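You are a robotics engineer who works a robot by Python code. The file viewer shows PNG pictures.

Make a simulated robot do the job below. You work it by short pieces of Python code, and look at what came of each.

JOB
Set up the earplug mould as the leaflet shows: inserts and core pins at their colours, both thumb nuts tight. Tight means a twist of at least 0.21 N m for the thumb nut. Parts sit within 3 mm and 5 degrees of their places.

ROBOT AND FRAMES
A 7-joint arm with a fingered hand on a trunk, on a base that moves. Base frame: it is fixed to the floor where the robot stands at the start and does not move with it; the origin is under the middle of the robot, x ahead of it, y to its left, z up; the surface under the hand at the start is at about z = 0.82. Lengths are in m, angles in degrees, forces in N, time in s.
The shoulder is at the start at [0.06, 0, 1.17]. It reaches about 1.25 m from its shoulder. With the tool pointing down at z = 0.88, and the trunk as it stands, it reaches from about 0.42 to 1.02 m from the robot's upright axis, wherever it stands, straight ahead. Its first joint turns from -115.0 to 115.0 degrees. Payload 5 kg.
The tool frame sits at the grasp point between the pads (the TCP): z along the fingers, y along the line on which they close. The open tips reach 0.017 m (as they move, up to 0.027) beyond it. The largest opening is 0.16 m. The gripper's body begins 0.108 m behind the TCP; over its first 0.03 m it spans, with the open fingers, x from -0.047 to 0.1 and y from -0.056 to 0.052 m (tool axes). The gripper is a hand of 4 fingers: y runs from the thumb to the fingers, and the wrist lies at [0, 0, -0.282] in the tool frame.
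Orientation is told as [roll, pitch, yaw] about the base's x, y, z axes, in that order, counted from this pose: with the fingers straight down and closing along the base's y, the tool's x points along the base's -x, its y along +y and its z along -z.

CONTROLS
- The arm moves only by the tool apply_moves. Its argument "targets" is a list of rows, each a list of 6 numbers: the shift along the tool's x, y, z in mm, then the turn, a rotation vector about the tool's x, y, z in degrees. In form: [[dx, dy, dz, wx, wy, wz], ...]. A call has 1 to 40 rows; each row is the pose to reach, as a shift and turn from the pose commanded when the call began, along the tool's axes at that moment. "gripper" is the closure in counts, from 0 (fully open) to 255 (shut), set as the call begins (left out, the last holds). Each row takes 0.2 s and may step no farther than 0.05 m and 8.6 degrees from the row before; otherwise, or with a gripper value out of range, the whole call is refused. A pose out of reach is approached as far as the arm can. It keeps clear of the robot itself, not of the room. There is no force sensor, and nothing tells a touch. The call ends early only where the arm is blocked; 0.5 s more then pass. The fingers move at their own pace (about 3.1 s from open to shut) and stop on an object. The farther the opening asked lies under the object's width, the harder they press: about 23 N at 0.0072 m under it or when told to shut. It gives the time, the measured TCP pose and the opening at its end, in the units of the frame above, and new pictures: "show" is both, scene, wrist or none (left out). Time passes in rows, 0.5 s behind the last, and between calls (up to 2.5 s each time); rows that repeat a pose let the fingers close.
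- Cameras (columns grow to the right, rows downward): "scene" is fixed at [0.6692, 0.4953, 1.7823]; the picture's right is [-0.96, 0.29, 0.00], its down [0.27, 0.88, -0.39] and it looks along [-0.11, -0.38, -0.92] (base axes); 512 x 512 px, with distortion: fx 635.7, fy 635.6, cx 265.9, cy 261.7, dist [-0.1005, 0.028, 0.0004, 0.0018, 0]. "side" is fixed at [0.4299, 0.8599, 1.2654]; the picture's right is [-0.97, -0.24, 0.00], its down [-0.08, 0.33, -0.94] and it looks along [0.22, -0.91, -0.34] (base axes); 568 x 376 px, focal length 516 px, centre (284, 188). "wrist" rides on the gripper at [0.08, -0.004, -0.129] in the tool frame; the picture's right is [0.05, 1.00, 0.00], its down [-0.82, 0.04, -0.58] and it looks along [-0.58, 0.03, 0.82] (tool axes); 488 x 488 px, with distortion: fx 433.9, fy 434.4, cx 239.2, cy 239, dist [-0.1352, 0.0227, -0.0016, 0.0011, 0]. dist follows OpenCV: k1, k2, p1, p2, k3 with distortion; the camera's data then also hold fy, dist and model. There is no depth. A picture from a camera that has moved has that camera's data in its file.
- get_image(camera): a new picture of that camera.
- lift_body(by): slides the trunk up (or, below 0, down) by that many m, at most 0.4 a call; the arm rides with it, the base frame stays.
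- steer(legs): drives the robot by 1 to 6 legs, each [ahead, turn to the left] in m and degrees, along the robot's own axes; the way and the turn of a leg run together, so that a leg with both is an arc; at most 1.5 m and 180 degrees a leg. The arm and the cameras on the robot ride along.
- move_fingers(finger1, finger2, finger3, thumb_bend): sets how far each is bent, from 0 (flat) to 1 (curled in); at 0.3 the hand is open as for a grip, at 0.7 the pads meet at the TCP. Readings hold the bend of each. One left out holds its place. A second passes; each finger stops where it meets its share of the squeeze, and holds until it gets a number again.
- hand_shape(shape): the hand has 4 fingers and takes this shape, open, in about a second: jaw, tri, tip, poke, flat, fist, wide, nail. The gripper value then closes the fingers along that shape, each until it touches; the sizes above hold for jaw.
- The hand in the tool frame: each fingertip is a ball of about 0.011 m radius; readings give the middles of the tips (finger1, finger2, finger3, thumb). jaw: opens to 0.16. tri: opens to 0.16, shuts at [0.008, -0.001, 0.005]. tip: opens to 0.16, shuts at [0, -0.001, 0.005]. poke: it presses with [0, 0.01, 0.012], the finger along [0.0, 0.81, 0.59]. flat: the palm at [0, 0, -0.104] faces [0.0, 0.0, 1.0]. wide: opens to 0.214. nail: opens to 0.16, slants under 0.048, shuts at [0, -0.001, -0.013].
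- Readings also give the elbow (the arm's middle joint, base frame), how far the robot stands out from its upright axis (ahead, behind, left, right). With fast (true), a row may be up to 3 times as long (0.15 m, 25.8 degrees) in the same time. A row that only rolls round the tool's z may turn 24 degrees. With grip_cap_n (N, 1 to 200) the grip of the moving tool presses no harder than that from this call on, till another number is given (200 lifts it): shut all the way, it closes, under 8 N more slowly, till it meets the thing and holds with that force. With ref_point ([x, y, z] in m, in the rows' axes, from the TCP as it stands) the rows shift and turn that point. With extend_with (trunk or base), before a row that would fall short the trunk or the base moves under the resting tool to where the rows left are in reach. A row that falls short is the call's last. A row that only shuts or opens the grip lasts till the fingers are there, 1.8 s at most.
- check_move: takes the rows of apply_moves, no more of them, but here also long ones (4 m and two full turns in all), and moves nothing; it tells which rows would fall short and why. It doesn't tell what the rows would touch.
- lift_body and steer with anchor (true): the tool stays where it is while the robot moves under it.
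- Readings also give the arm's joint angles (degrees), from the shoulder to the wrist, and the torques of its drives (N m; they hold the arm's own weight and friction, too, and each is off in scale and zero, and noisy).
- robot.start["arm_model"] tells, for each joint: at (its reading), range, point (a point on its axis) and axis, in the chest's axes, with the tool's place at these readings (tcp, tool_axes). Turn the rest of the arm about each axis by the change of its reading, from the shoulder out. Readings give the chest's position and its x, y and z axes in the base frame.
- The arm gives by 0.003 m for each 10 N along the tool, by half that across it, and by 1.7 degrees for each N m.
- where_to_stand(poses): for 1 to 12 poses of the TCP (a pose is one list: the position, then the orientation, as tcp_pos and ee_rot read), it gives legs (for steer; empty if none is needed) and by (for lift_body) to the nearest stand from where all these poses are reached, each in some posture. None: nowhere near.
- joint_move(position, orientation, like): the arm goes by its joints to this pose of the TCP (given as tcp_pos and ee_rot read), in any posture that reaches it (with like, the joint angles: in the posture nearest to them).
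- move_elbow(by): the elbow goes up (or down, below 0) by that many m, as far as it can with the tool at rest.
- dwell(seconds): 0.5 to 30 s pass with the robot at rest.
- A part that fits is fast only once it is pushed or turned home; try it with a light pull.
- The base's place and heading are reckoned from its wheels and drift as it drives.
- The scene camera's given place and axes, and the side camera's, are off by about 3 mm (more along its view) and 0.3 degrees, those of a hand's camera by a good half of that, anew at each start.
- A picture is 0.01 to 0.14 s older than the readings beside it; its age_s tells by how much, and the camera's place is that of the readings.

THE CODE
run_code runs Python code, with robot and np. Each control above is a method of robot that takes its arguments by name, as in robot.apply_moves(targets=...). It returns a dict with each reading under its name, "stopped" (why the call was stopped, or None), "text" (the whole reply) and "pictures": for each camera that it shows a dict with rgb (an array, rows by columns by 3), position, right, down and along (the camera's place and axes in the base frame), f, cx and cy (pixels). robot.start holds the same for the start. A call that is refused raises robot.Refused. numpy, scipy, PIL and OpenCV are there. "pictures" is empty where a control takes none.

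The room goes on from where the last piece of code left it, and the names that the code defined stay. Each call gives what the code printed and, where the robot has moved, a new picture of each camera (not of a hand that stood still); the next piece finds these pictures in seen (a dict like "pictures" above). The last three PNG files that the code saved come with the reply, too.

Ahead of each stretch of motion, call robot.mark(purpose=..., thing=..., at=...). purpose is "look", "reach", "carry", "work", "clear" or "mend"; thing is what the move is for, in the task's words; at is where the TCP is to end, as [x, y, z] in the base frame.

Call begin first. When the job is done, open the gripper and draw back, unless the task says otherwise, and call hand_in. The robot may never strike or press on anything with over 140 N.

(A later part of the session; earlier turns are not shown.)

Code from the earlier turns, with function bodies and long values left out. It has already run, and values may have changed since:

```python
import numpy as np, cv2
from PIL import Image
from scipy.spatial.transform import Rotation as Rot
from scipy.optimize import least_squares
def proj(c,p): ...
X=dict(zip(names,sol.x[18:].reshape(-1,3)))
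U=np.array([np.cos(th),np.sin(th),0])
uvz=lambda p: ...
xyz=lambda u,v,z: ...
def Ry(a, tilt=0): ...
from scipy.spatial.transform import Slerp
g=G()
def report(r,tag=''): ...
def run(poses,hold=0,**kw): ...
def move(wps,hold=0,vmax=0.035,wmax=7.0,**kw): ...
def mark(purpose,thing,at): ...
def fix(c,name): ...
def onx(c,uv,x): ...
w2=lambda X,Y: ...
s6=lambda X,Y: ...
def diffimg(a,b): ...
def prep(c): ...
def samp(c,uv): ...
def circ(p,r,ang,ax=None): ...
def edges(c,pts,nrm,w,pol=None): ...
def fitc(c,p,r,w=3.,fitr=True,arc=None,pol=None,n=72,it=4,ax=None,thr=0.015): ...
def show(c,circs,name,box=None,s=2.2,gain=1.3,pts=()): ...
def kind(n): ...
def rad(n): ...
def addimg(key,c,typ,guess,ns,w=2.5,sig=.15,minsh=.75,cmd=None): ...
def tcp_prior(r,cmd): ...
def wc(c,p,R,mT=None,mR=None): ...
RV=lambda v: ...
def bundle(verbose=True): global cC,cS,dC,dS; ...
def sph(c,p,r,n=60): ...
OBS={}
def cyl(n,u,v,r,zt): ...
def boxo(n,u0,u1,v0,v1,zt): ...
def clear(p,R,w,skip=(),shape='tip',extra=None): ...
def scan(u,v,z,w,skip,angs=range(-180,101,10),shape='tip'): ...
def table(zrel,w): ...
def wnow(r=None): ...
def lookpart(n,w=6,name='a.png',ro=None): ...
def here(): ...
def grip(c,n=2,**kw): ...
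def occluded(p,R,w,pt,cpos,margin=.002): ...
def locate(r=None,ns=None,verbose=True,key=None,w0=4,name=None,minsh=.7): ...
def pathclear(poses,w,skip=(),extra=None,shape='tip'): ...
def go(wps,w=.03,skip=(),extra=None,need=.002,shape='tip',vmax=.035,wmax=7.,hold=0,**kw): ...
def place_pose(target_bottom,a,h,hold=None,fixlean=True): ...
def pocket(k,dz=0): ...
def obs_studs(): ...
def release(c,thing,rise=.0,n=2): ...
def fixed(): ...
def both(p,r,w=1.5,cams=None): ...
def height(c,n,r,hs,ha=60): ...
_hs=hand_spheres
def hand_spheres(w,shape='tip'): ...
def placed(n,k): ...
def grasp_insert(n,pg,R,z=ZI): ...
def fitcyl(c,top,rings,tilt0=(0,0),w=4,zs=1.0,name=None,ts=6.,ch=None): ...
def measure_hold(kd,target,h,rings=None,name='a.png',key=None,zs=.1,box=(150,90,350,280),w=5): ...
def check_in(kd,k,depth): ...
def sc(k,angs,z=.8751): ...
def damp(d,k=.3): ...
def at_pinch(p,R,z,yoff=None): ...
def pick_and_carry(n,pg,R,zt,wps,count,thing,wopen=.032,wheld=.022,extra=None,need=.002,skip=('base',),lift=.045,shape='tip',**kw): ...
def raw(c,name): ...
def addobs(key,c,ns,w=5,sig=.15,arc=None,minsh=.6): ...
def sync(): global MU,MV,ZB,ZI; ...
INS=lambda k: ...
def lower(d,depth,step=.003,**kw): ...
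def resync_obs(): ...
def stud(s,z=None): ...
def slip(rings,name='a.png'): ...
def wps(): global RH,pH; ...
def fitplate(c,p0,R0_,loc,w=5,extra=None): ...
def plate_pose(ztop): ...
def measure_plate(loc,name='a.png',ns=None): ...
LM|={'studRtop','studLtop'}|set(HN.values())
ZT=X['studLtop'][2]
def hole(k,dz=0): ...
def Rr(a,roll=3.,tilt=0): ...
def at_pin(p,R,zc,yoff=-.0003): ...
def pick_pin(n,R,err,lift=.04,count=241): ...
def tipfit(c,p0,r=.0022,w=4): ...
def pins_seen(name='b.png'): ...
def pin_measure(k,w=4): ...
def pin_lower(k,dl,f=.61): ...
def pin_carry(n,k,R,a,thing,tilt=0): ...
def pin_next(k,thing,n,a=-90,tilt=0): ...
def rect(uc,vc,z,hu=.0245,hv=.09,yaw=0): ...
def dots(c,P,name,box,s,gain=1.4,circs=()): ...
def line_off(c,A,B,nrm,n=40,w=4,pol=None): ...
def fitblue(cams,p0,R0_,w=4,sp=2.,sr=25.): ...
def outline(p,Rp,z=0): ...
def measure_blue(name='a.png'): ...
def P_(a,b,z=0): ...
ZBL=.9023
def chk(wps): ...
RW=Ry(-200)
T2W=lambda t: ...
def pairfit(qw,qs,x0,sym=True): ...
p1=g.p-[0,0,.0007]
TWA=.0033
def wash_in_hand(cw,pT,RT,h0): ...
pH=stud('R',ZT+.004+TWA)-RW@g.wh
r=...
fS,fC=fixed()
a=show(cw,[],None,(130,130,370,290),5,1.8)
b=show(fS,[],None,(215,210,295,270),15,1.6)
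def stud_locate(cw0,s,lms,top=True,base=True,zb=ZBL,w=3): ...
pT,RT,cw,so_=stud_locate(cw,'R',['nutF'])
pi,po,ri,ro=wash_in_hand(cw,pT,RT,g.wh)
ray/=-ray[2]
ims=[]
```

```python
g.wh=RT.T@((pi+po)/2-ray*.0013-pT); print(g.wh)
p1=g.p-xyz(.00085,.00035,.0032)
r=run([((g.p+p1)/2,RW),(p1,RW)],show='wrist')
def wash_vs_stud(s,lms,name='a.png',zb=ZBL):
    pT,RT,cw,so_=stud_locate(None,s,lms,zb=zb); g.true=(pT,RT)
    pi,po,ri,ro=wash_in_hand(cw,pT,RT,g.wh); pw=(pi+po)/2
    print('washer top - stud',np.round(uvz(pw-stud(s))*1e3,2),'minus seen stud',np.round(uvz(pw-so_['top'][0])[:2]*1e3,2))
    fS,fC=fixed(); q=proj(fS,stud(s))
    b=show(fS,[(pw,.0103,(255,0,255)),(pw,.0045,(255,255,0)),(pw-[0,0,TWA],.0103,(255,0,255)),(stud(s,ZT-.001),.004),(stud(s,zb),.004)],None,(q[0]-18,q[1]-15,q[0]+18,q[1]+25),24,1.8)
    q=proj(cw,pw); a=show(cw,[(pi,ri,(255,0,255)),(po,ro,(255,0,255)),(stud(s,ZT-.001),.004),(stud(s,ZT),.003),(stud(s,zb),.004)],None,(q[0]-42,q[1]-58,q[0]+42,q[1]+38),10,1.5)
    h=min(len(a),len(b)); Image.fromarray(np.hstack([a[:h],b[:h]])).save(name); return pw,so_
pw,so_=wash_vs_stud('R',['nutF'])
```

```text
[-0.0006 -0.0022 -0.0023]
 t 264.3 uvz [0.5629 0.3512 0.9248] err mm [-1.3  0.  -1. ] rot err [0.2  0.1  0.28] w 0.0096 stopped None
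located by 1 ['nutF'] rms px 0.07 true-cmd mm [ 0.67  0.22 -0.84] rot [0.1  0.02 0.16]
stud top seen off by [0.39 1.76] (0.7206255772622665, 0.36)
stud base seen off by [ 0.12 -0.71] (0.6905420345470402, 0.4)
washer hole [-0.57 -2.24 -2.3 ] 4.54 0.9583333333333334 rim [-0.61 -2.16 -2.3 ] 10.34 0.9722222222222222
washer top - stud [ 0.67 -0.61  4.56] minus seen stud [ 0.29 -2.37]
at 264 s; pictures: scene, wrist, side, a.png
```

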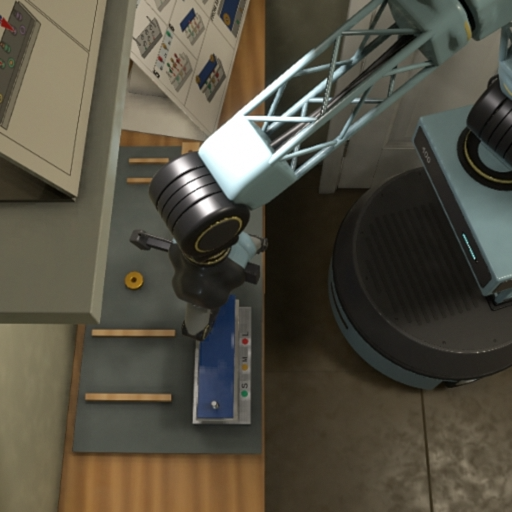

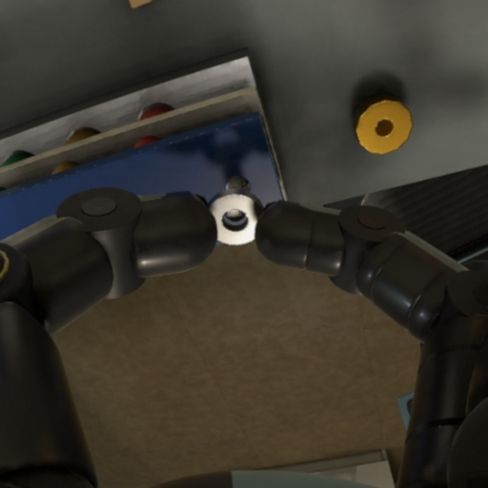

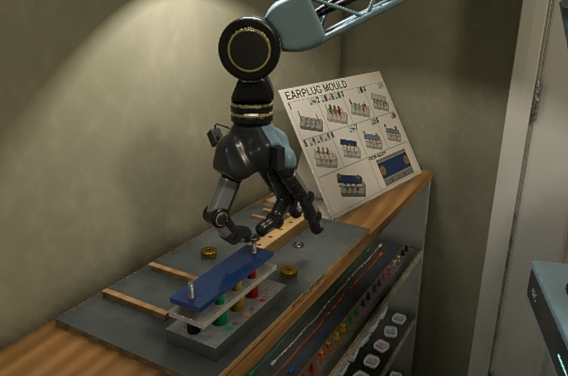

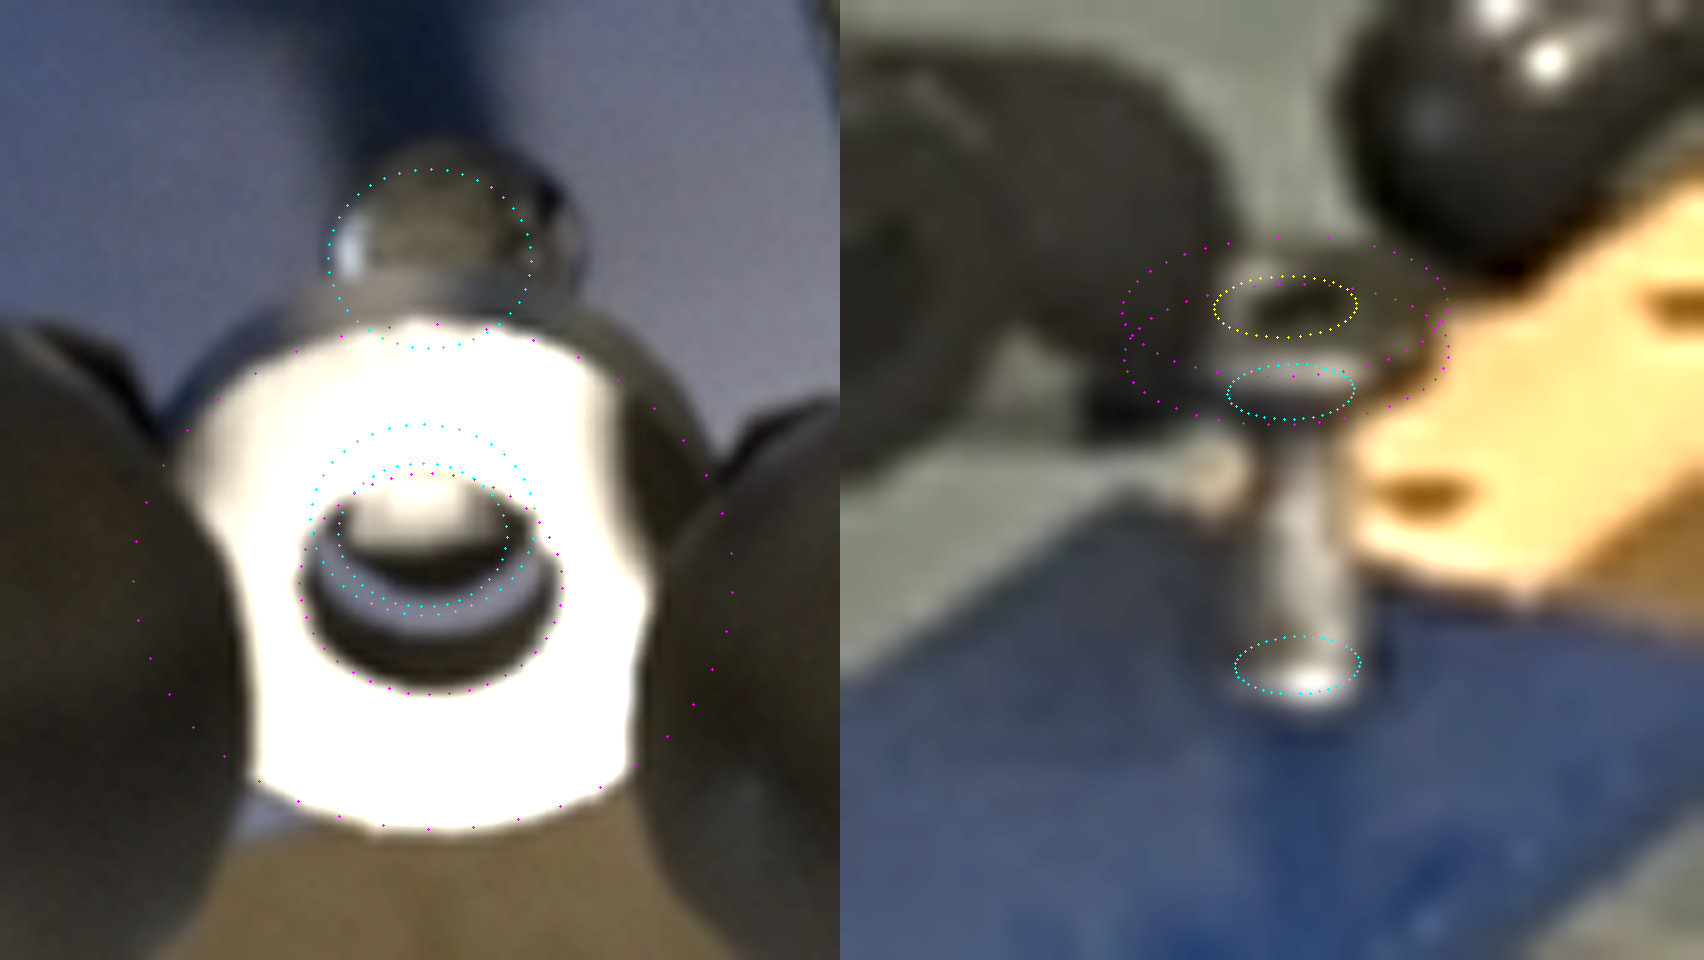

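```python
p0=g.p.copy()
r=run([(p0-[0,0,z],RW) for z in(.0015,.003,.0055,.009,.013,.016,.0172)],show='wrist')
cw=wnow(); fS,fC=fixed()
a=show(cw,[],None,(130,150,370,290),5,1.6); b=show(fS,[],None,(215,220,295,270),15,1.6); Image.fromarray(np.vstack([a,b[:,:1200]])).save('a.png'); print(r['fingertips'])
```

```text
t 266.0 uvz [0.5644 0.3522 0.9074] err mm [ 0.2  1.  -1.2] rot err [0.2  0.1  0.28] w 0.0096 stopped None
[[0.0297, 0.1095, -0.0037], [0.0003, 0.0146, -0.0105], [-0.0294, 0.1004, 0.0024], [0.0, -0.0209, -0.0131]]
at 266 s; pictures: scene, wrist, side, a.png
```

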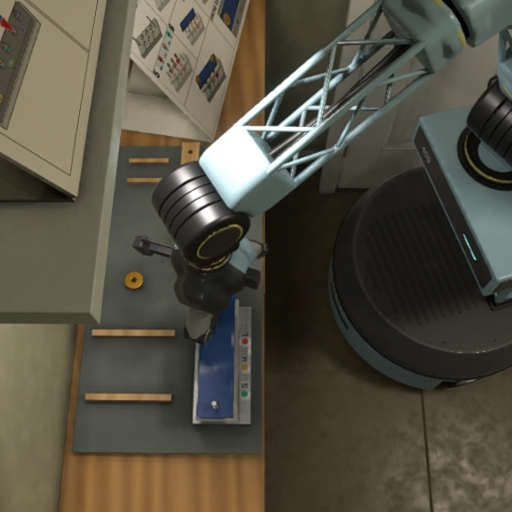

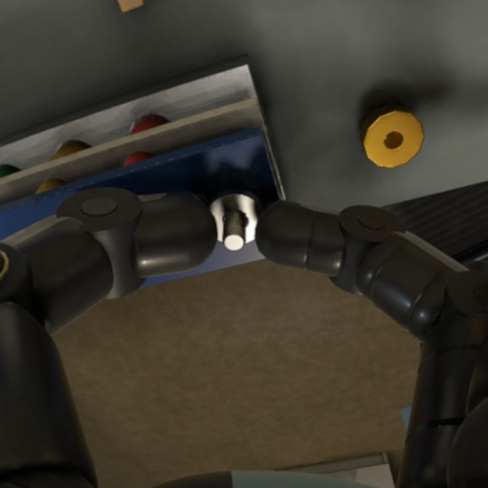

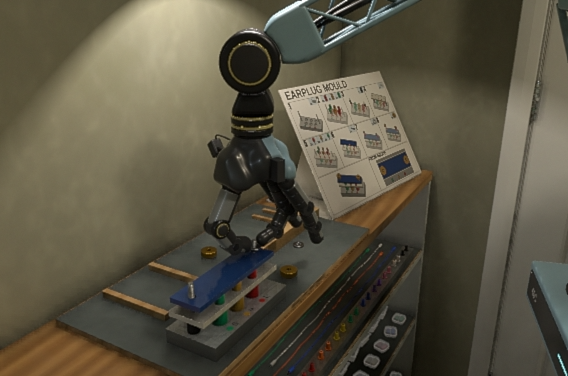

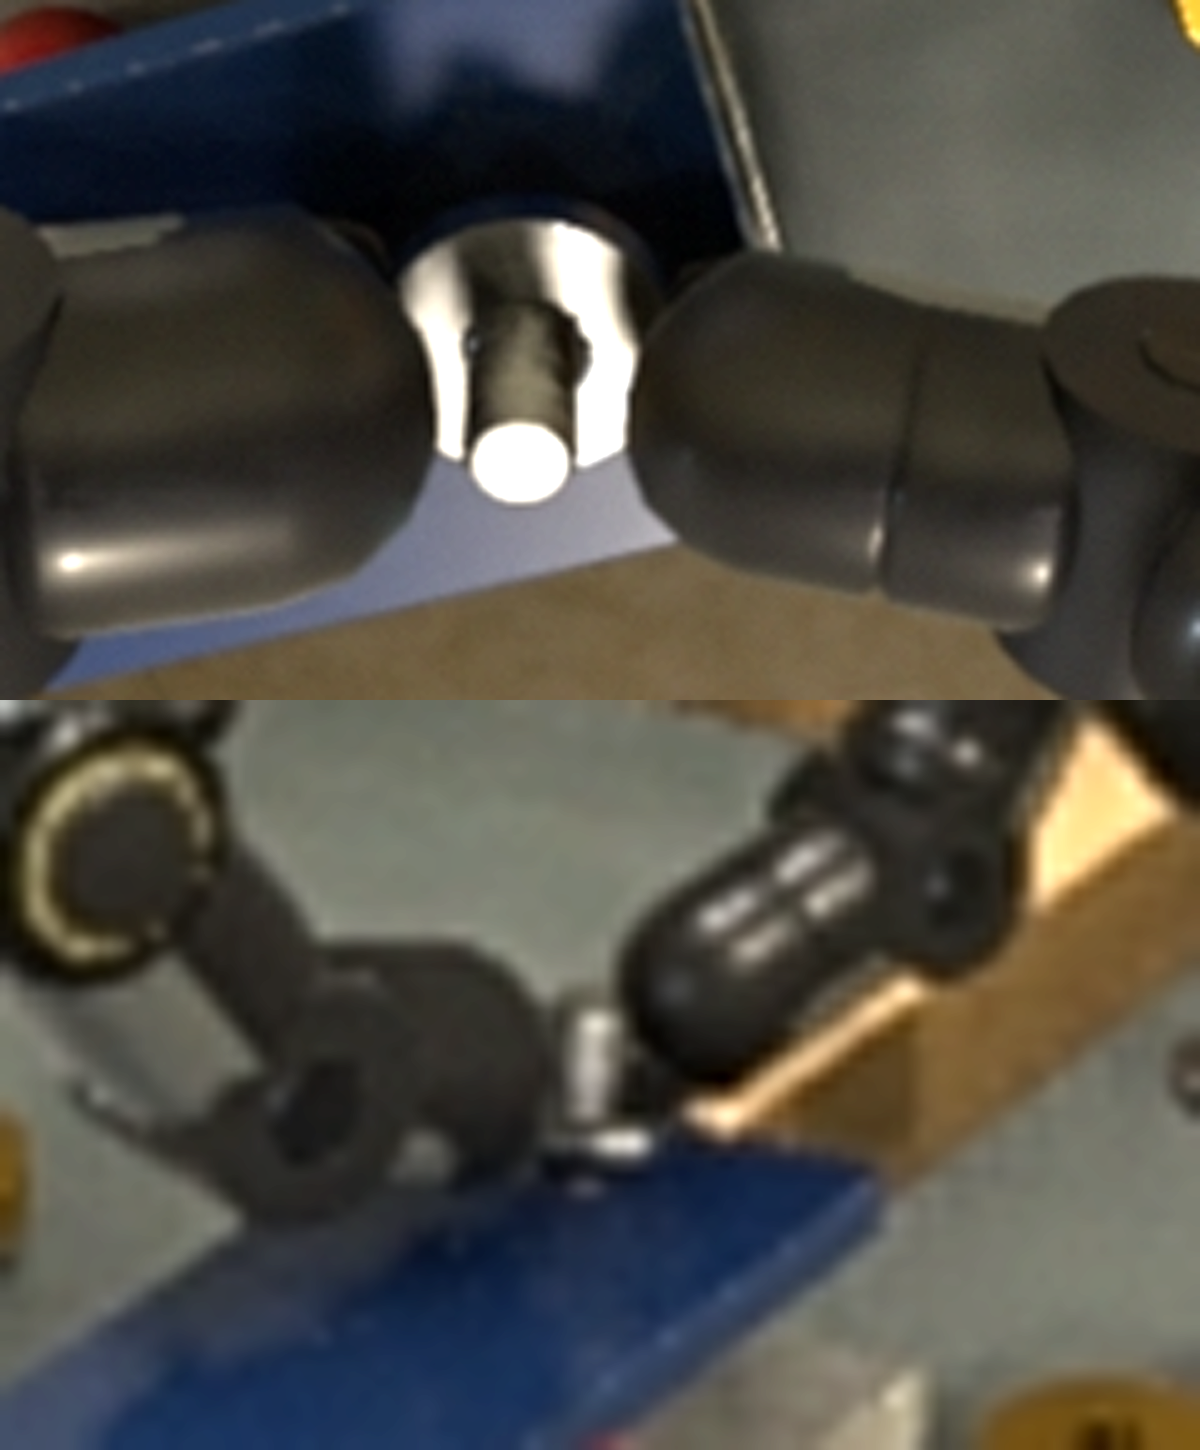

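```python
pT,RT,cw=locate(ns=['nutF'])
def onx(c,px,x,x0):
    so=least_squares(lambda q:proj(c,pT+RT@np.array([x,q[0],q[1]]))-px,x0); return np.round(so.x*1e3,1)
print('MCP',onx(fS,(215+120/15-.5,220+(860-700)/15-.5),-.015,[-.07,-.04]),'IP',onx(fS,(215+315/15-.5,220+(1105-700)/15-.5),-.0125,[-.05,-.02]),'DIP',onx(fS,(215+945/15-.5,220+(890-700)/15-.5),-.011,[.05,-.02]))
print('wrist IP',onx(cw,(98,207),.0125,[-.05,-.02]),'DIP',onx(cw,(371,221),.011,[.05,-.02]))
_hs0=_hs
def _hs(w,shape='tip'):
    if shape!='nail': return _hs0(w,shape)
    S_=[]; d=w-.031
    def cap(a,b,r1,r2=None,n=6):
        r2=r1 if r2 is None else r2
        for t in np.linspace(0,1,n): S_.append(np.r_[np.array(a)*(1-t)+np.array(b)*t,r1*(1-t)+r2*t])
    tip=np.array([0,.0261+d/2,-.0113]); dip=np.array([0,.051+d/2,-.021]); pip=np.array([0,.072+.35*d,-.053]); cap(tip,dip,.011); cap(dip,pip,.0115); cap(pip,[0,.046,-.108],.013)
    for j,r in((dip,.009),(pip,.011)): cap(j+[-.004,0,0],j+[.004,0,0],r,n=2)
    tip=np.array([0,-.0277-d/2,-.0139]); ip=np.array([0,-.0526-d/2,-.018]); mc=np.array([0,-.075-.35*d,-.048]); cap(tip,ip,.0125); cap(ip,mc,.0135); cap(mc,[0,-.03,-.11],.016)
    cap(ip+[-.003,0,0],ip+[.003,0,0],.0115,n=2); cap(mc+[-.005,0,0],mc+[.005,0,0],.0125,n=2)
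    for x in(-.03,.03): cap([x,.046,-.108],[x,.0834,-.0633],.013); cap([x,.0834,-.0633],[x,.108,-.035],.012); cap([x,.108,-.035],[x,.124,-.013],.0112)
    for x in(-.025,0,.025):
        for y in(-.03,0,.03): S_.append([x,y,-.13,.028])
    S_.append([.088,-.004,-.135,.022]); return np.array(S_)
g.droop=False; res=[]
for a in list(range(-204,-176,2))+list(range(-20,26,2)):
    for t in(0,4,8):
        tt=-t if a<-90 else t
        Rt=Ry(a,tt); p=np.r_[X['washB'][:2],.8285]-Rt@np.array([0,0,.002])
        d=clear(p,Rt,.024,('washB',),'nail'); res.append((round(d[0]*1e3,1),a,tt,d[1]))
for t in(0,4,8): print(sorted([x for x in res if abs(x[2])==t],reverse=True)[:6])
```

```text
located by 1 ['nutF'] rms px 0.03 true-cmd mm [ 0.41  0.24 -0.66] rot [0.09 0.04 0.15]
MCP [-65.8 -53.4] IP [-43.2 -19.8] DIP [ 37.  -18.2]
wrist IP [-43.6 -18.7] DIP [ 39.4 -17.1]
[(np.float64(0.6), -6, 0, 'rack'), (np.float64(-0.4), -190, 0, 'rack'), (np.float64(-0.7), -8, 0, 'rack'), (np.float64(-2.0), -10, 0, 'rack'), (np.float64(-2.1), -4, 0, 'nutF'), (np.float64(-2.1), -192, 0, 'rack')]
[(np.float64(1.0), -190, -4, 'rack'), (np.float64(0.8), -8, 4, 'rack'), (np.float64(-0.3), -10, 4, 'rack'), (np.float64(-0.3), -188, -4, 'rack'), (np.float64(-0.6), -6, 4, 'nutF'), (np.float64(-0.7), -192, -4, 'rack')]
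[(np.float64(2.3), -190, -8, 'rack'), (np.float64(1.3), -188, -8, 'rack'), (np.float64(1.1), -8, 8, 'nutF'), (np.float64(1.0), -10, 8, 'rack'), (np.float64(0.7), -192, -8, 'rack'), (np.float64(-0.5), -12, 8, 'rack')]
at 266 s; pictures: none, as the robot has not moved
```

```python
RW2=Rr(-190,1.5,-7)
print('idle tip heights over nail level',[(RW2@(np.array([x,.124,-.013])-[0,0,.002]))[2]-.011 for x in(-.03,.03)])
pW=np.r_[X['washB'][:2],.8285]-.0008*U-RW2@np.array([0,0,.002])
print(clear(pW,RW2,.021,('washB',),'nail'))
mark('clear','washer',g.p+[0,0,.03])
run([here()]*2,gripper=217)
mark('reach','washer',pW)
Rm=Slerp([0,1],Rot.from_matrix([RW,RW2]))
r=go([(g.p+[0,0,.028],RW,.016),(xyz(.568,.30,.938),Rm(.2).as_matrix()),(xyz(.582,.20,.895),RW2),(pW+[0,0,.033],RW2,.02)],w=.021,shape='nail',skip=('blue','white','base','washB'),hold=1,show='wrist',need=.001)
print(r['fingertips'])
pT,RT,cw=locate(ns=['washB']); g.true=(pT,RT); fS,fC=fixed()
rk=[xyz(.6093,v,z) for v in np.linspace(.037,.2686,60) for z in(.855,.8285)]
dots(cw,np.array(rk),'a.png',(0,0,488,488),2.2,1.6,g.out)
show(fS,[(stud('R',ZBL+TWA),.0103)],'b.png',(225,220,285,270),15,1.6);
```

```text
idle tip heights over nail level [np.float64(0.003448756994595759), np.float64(0.010760917598904605)]
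(np.float64(0.0028232636848731334), 'rack')
 t 267.7 uvz [0.5646 0.3523 0.9078] err mm [ 0.4  1.1 -0.8] rot err [0.14 0.02 0.28] w 0.023 stopped None
clearance 3.3 mm to studR at row 0 of 10
 t 270.1 uvz [0.5853 0.1725 0.8627] err mm [-0.4  1.2 -0.8] rot err [0.   0.22 0.27] w 0.023 stopped None
[[0.0302, 0.1223, -0.0125], [-0.0002, 0.0228, -0.0118], [-0.03, 0.1221, -0.0118], [-0.0002, -0.0241, -0.0144]]
located by 1 ['washB'] rms px 0.02 true-cmd mm [ 0.41  1.   -0.56] rot [0.   0.11 0.13]
at 270 s; pictures: scene, wrist, side, a.png, b.png
```

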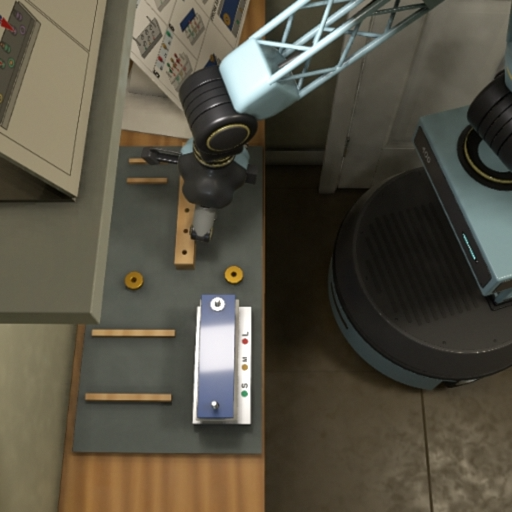

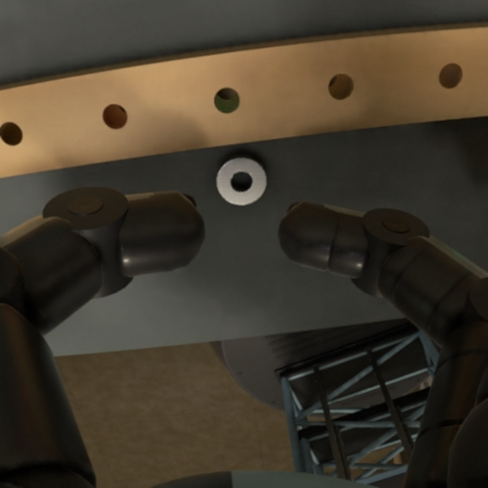

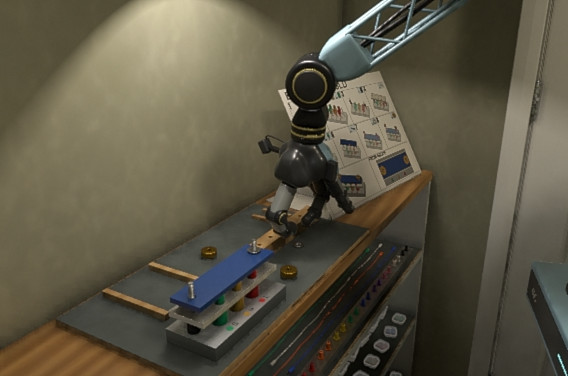

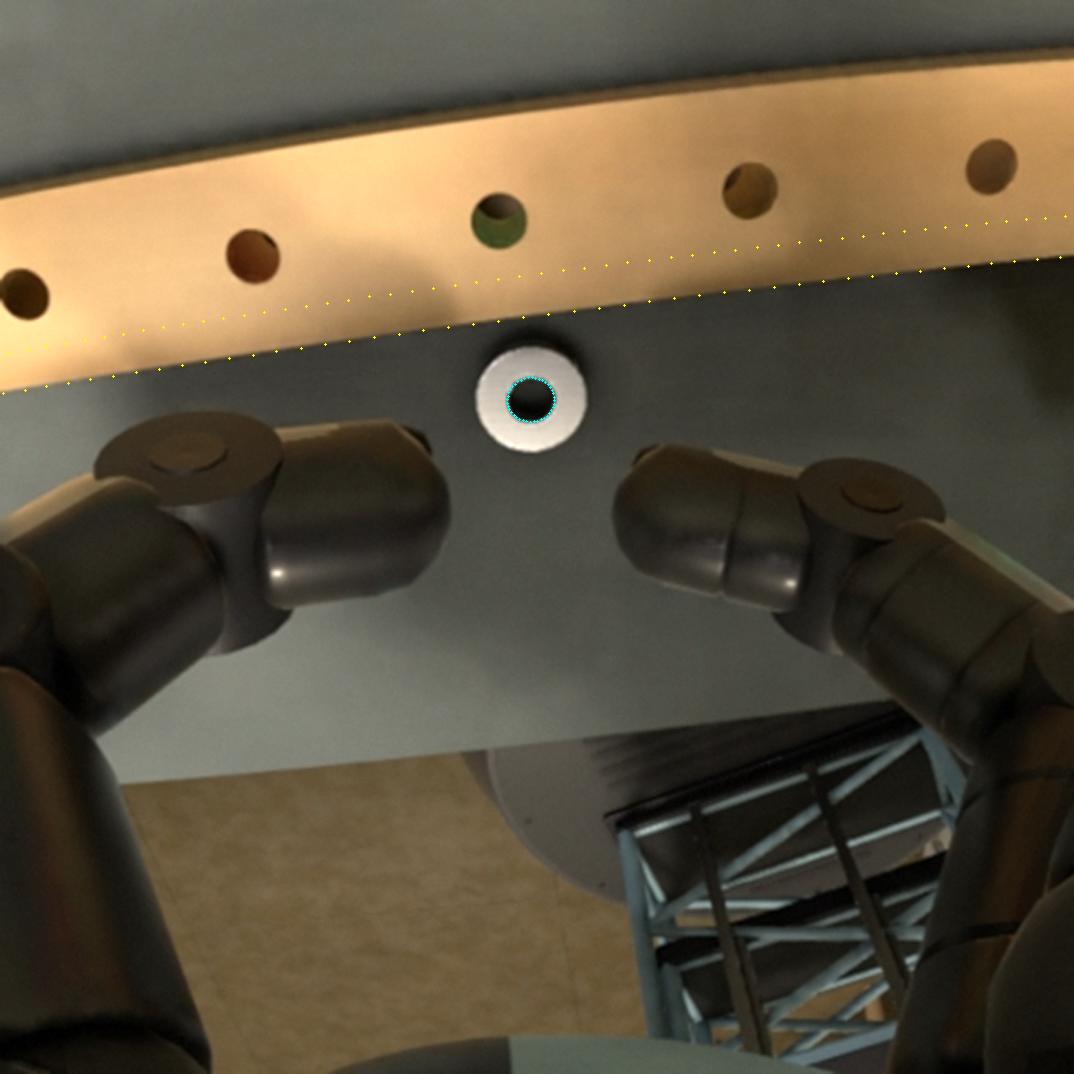

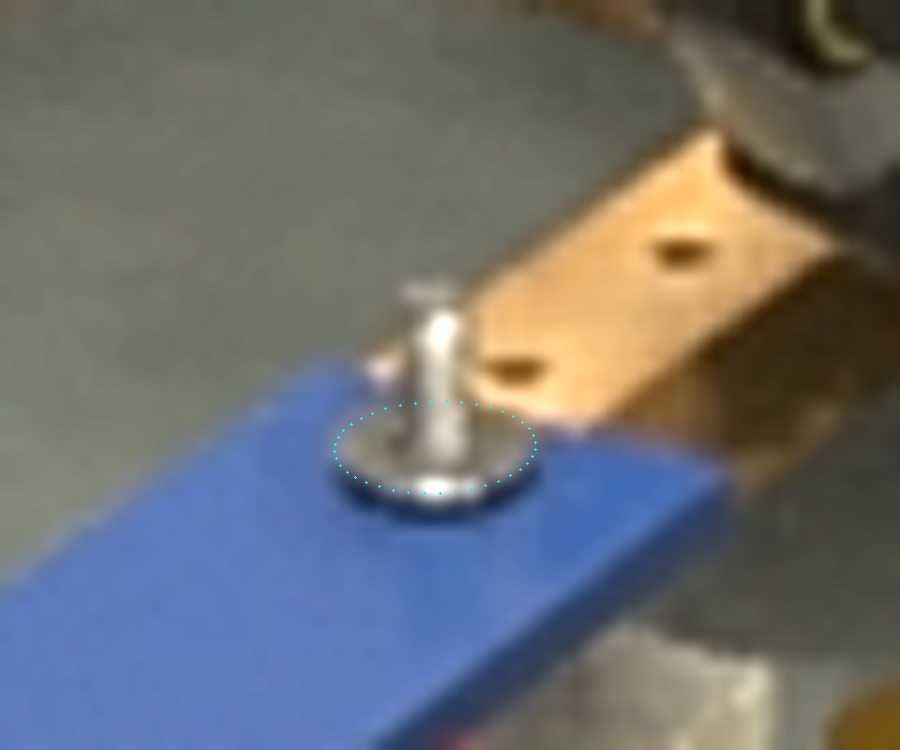

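```python
pG=pW-xyz(.0005,.0007,0)
r=move([(pG+[0,0,.006],RW2,.009),(pG,RW2,.003)],show='wrist')
pT,RT,cw=locate(ns=['washB']); g.true=(pT,RT); print(r['fingertips'],'washer in tool',np.round(RT.T@(X['washB']-pT)*1e3,1))
pi,po,ri,ro=wash_in_hand(cw,pT,RT,RT.T@(X['washB']-pT))
dots(cw,np.array(rk),'a.png',(0,100,488,320),3,1.8,g.out);
```

```text
t 271.8 uvz [0.5848 0.1697 0.8302] err mm [-0.4 -0.9 -0.3] rot err [-0.04  0.13  0.07] w 0.023 stopped None
located by 1 ['washB'] rms px 0.02 true-cmd mm [ 0.66 -0.08 -0.41] rot [-0.02  0.07  0.03]
[[0.0302, 0.1223, -0.0125], [-0.0002, 0.0228, -0.0118], [-0.03, 0.1221, -0.0118], [-0.0002, -0.0241, -0.0144]] washer in tool [ 0.9 -0.8 -1.7]
washer hole [ 0.94 -0.78 -1.7 ] 4.49 0.9722222222222222 rim [ 0.93 -0.84 -1.7 ] 10.41 1.0
at 272 s; pictures: scene, wrist, side, a.png
```

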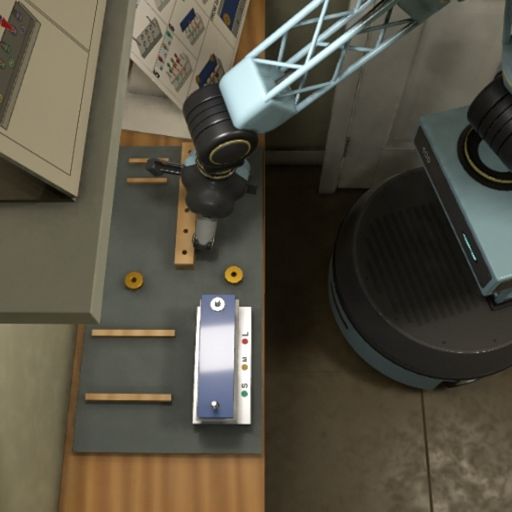

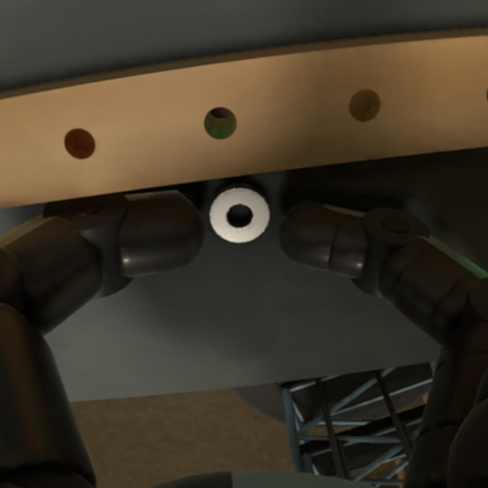

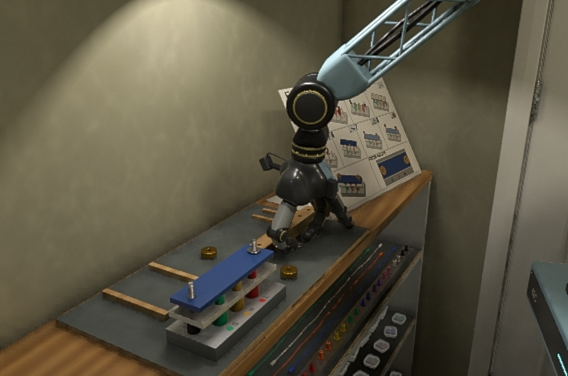

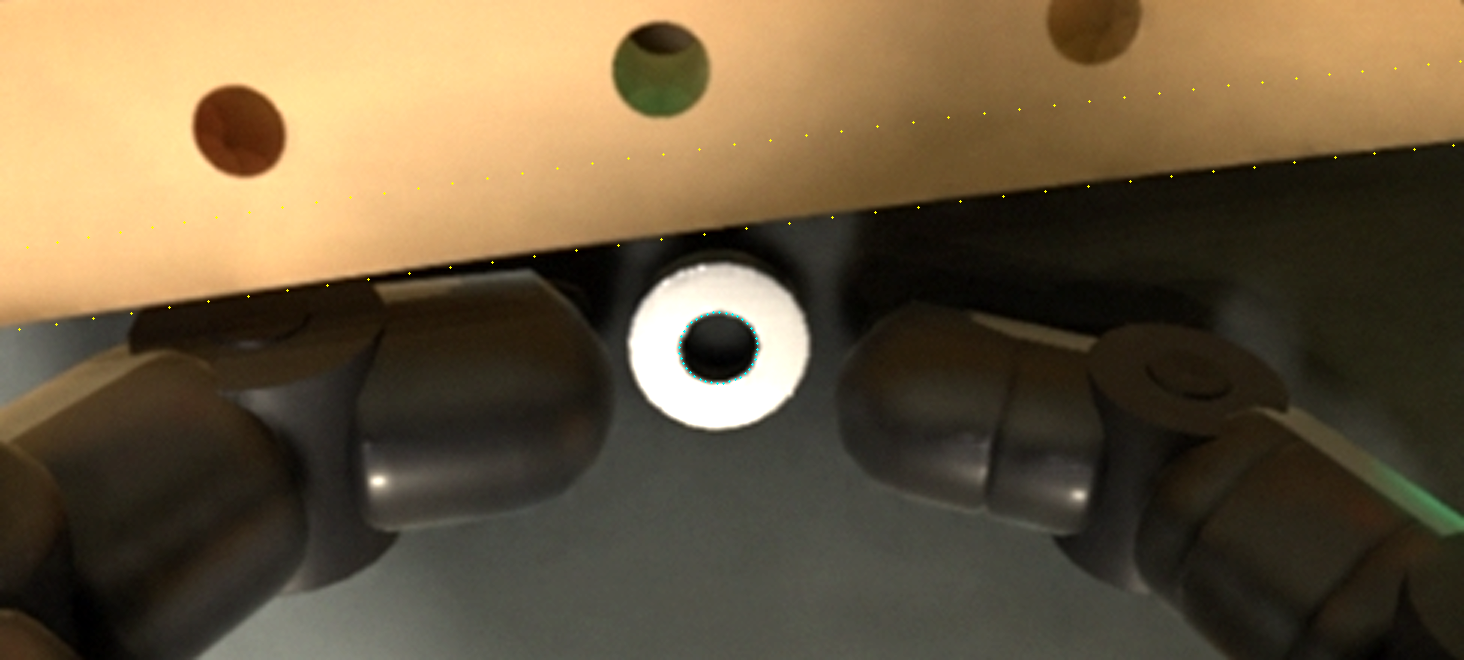

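```python
mark('carry','washer',stud('L',.908))
p1=g.p.copy(); h0=RT.T@(X['washB']-pT)
r=run([(p1,RW2)]*3+[(p1+xyz(-.001*(k-1),0,.008*k),RW2) for k in(1,2,3,4,5)],gripper=255,grip_cap_n=5,show='wrist')
print(r['fingertips'],r['bend'])
LM.discard('washB'); OBS.pop('washB',None)
cw=wnow(); fS,fC=fixed()
a=show(cw,[],None,(130,150,370,290),5,1.8); b=show(fS,[],None,(250,195,350,245),12,2.0); Image.fromarray(np.vstack([a,b[:,:1200]])).save('a.png')
```

```text
t 274.6 uvz [0.5805 0.1716 0.8704] err mm [-0.8  1.  -0.1] rot err [-0.04  0.13  0.07] w 0.01 stopped None
[[0.0299, 0.1055, 0.0011], [0.0003, 0.0156, -0.0113], [-0.0301, 0.1064, -0.0016], [0.0004, -0.0196, -0.0126]] [0.17, 0.73, 0.15, 0.57]
at 275 s; pictures: scene, wrist, side, a.png
```

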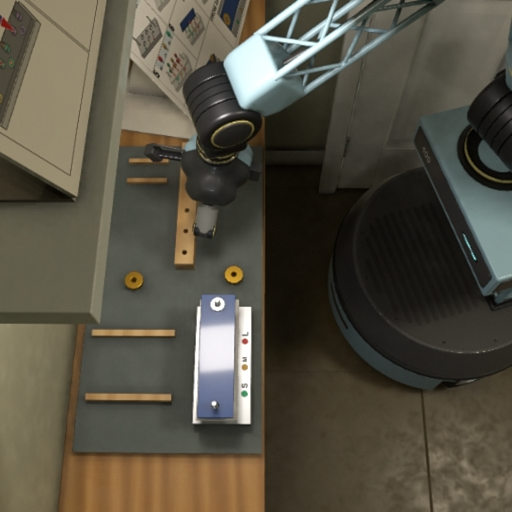

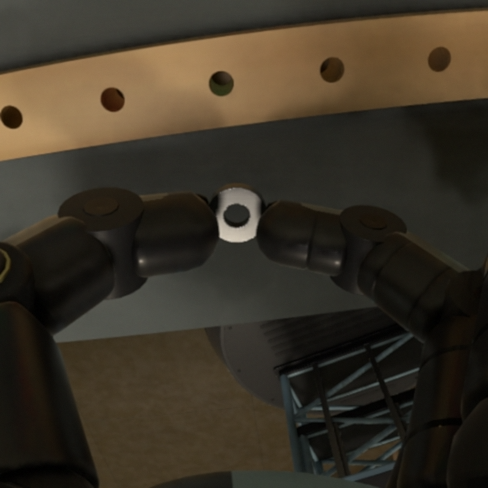

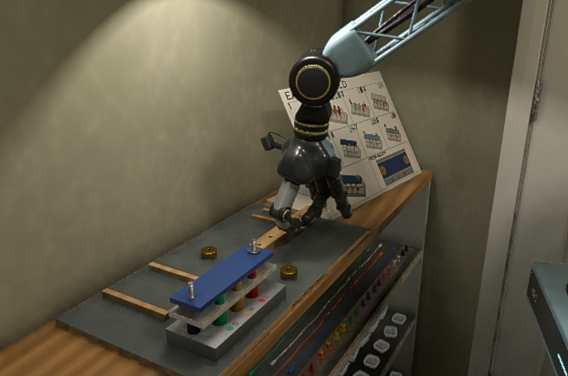

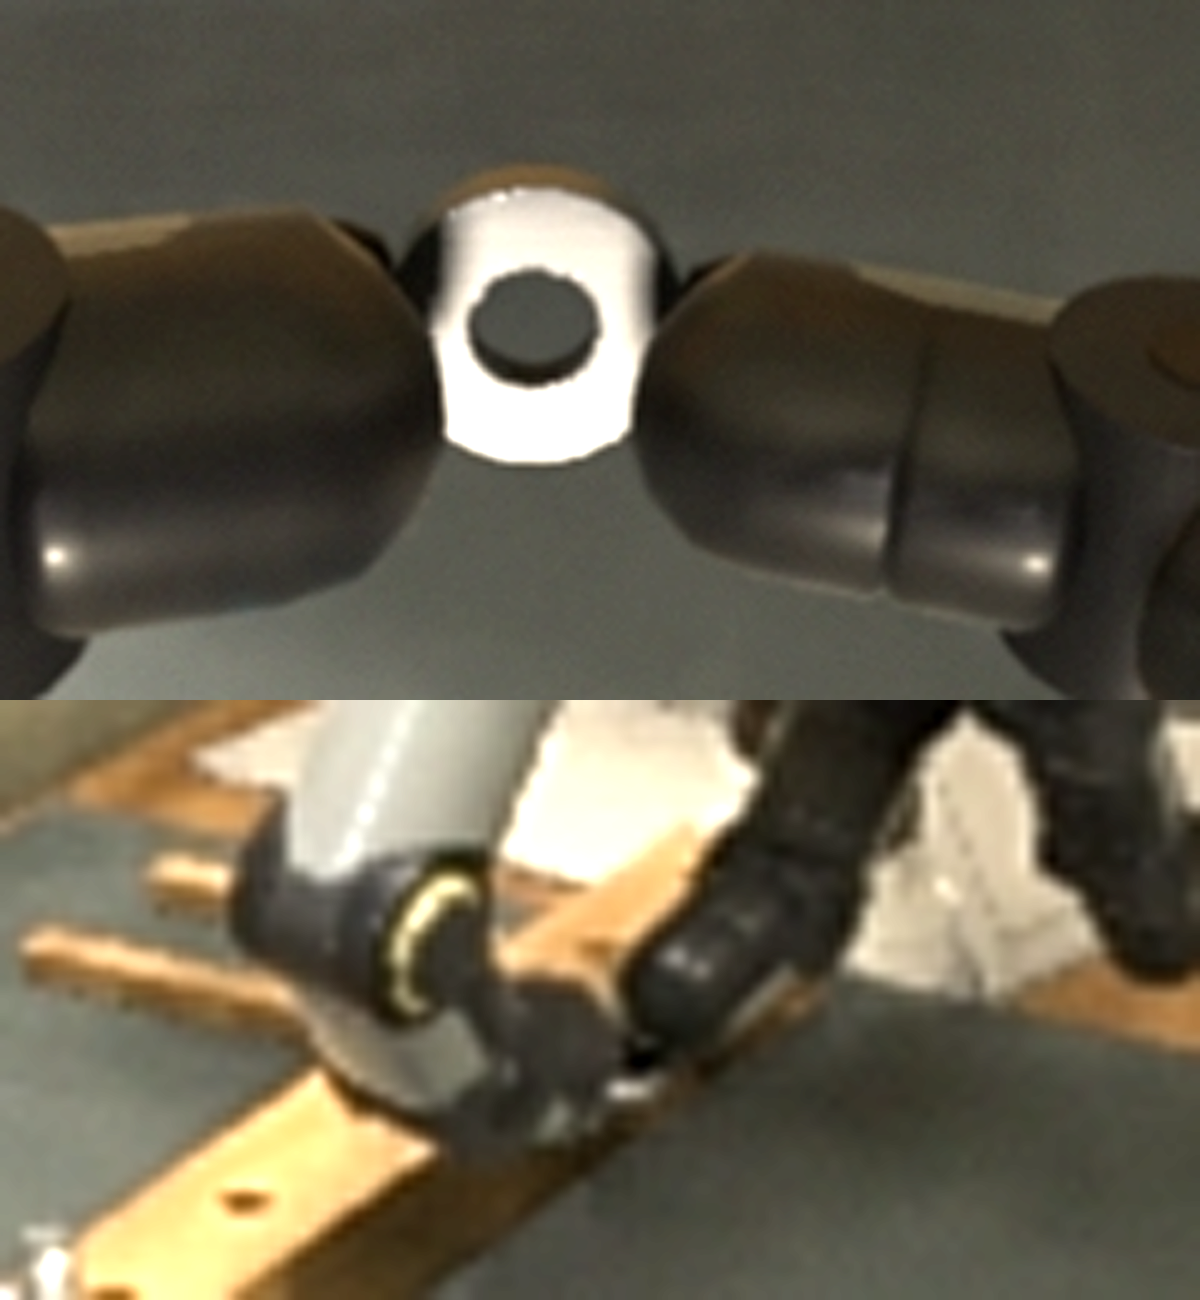

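```python
pT,RT,cw=locate(ns=[]); pi,po,ri,ro=wash_in_hand(cw,pT,RT,np.array([.0005,-.0015,-.0023]))
g.wh=RT.T@((pi+po)/2-pT)
RL=Rr(-45,1.5,-7); pH=stud('L',ZT+.004+TWA)-RL@g.wh; print(uvz(pH))
mark('carry','washer',pH-[0,0,.021]); g.droop=True
r=go([(xyz(.575,.21,.915),Rr(-172,1.5,-7)),(xyz(.57,.30,.95),Rr(-135,1.5,-7)),(xyz(.567,.43,.952),Rr(-75,1.5,-7)),(pH+xyz(0,-.006,.012),RL),(pH,RL,.008)],w=.011,shape='nail',hold=1,show='wrist',wmax=8.4,need=.001,skip=('studL',))
print(r['fingertips'])
pw,so_=wash_vs_stud('L',['dotG','dotY','dotR','nutB'])
```

```text
no landmarks
washer hole [ 1.33 -1.79 -2.21] 4.53 0.9444444444444444 rim [ 1.28 -1.75 -2.21] 10.31 1.0
[0.5664 0.5029 0.9276]
clearance 11.5 mm to rack at row 0 of 20
 t 279.1 uvz [0.5663 0.5044 0.9274] err mm [-0.2  1.5 -0.2] rot err [ 0.27 -0.08 -0.04] w 0.01 stopped None
[[0.0299, 0.1055, 0.0011], [0.0003, 0.0156, -0.0113], [-0.0301, 0.1064, -0.0016], [0.0004, -0.0196, -0.0126]]
located by 3 ['dotG', 'dotY', 'nutB'] rms px 0.06 true-cmd mm [ 0.31  0.9  -0.47] rot [ 0.18 -0.03  0.02]
stud top seen off by [-0.05  0.71] (0.06535683927761594, 1.0)
stud base seen off by [0.25 0.02] (0.09869804196851314, 1.0)
washer hole [ 1.32 -1.82 -2.21] 4.37 0.6805555555555556 rim [ 1.48 -1.85 -2.19] 10.22 0.9444444444444444
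washer top - stud [0.2  0.91 6.83] minus seen stud [0.25 0.2 ]
at 279 s; pictures: scene, wrist, side, a.png
```

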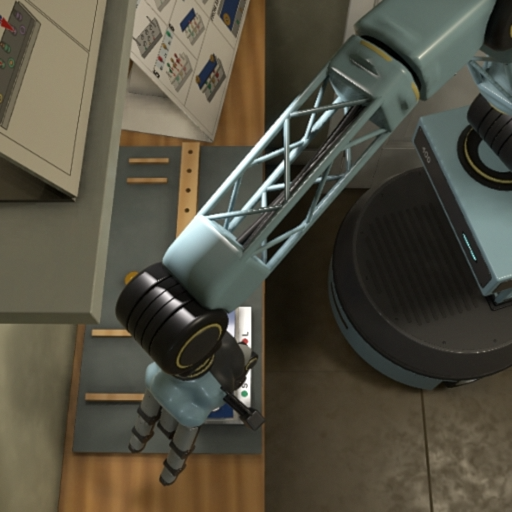

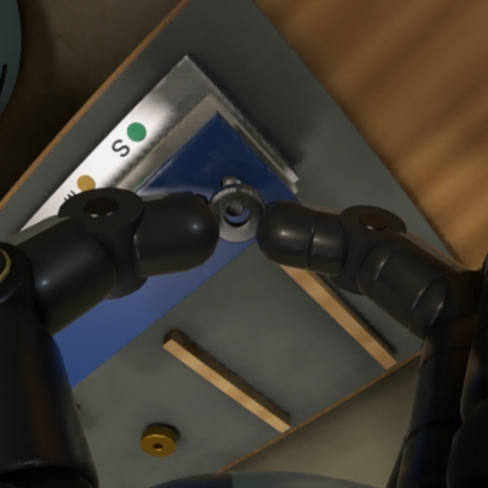

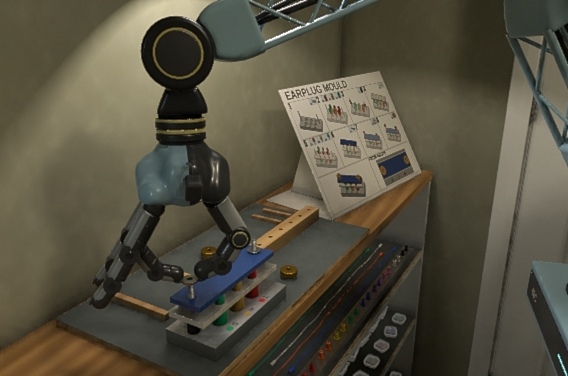

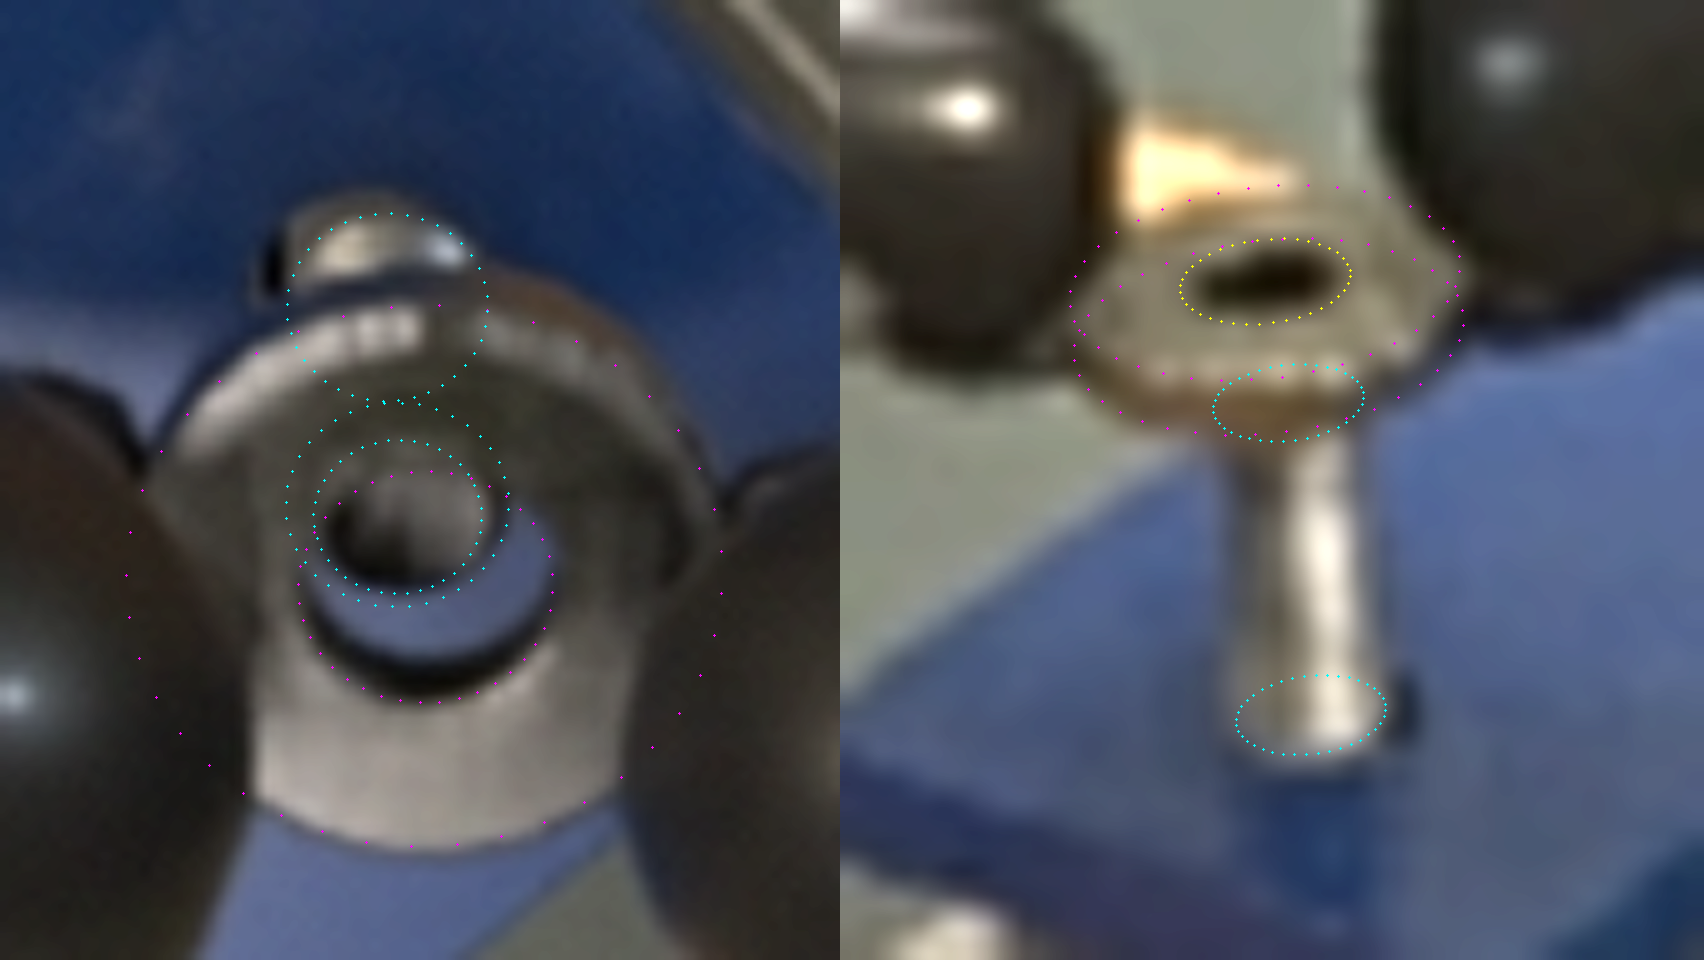

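```python
p0=g.p-xyz(.00025,.00055,0)
r=run([(p0-[0,0,z],RL) for z in(.001,.0023,.0036,.0052,.008,.0115,.015,.018,.0191)],show='wrist')
cw=wnow(); fS,fC=fixed()
a=show(cw,[],None,(130,150,370,290),5,1.6); b=show(fS,[],None,(150,260,230,310),15,1.6); Image.fromarray(np.vstack([a,b[:,:1200]])).save('a.png'); print(r['fingertips'])
```

```text
t 281.1 uvz [0.5664 0.5025 0.9093] err mm [0.2 0.2 0.8] rot err [ 0.27 -0.08 -0.04] w 0.0099 stopped None
[[0.0299, 0.1055, 0.0011], [0.0003, 0.0156, -0.0113], [-0.0301, 0.1064, -0.0016], [0.0004, -0.0196, -0.0126]]
at 281 s; pictures: scene, wrist, side, a.png
```

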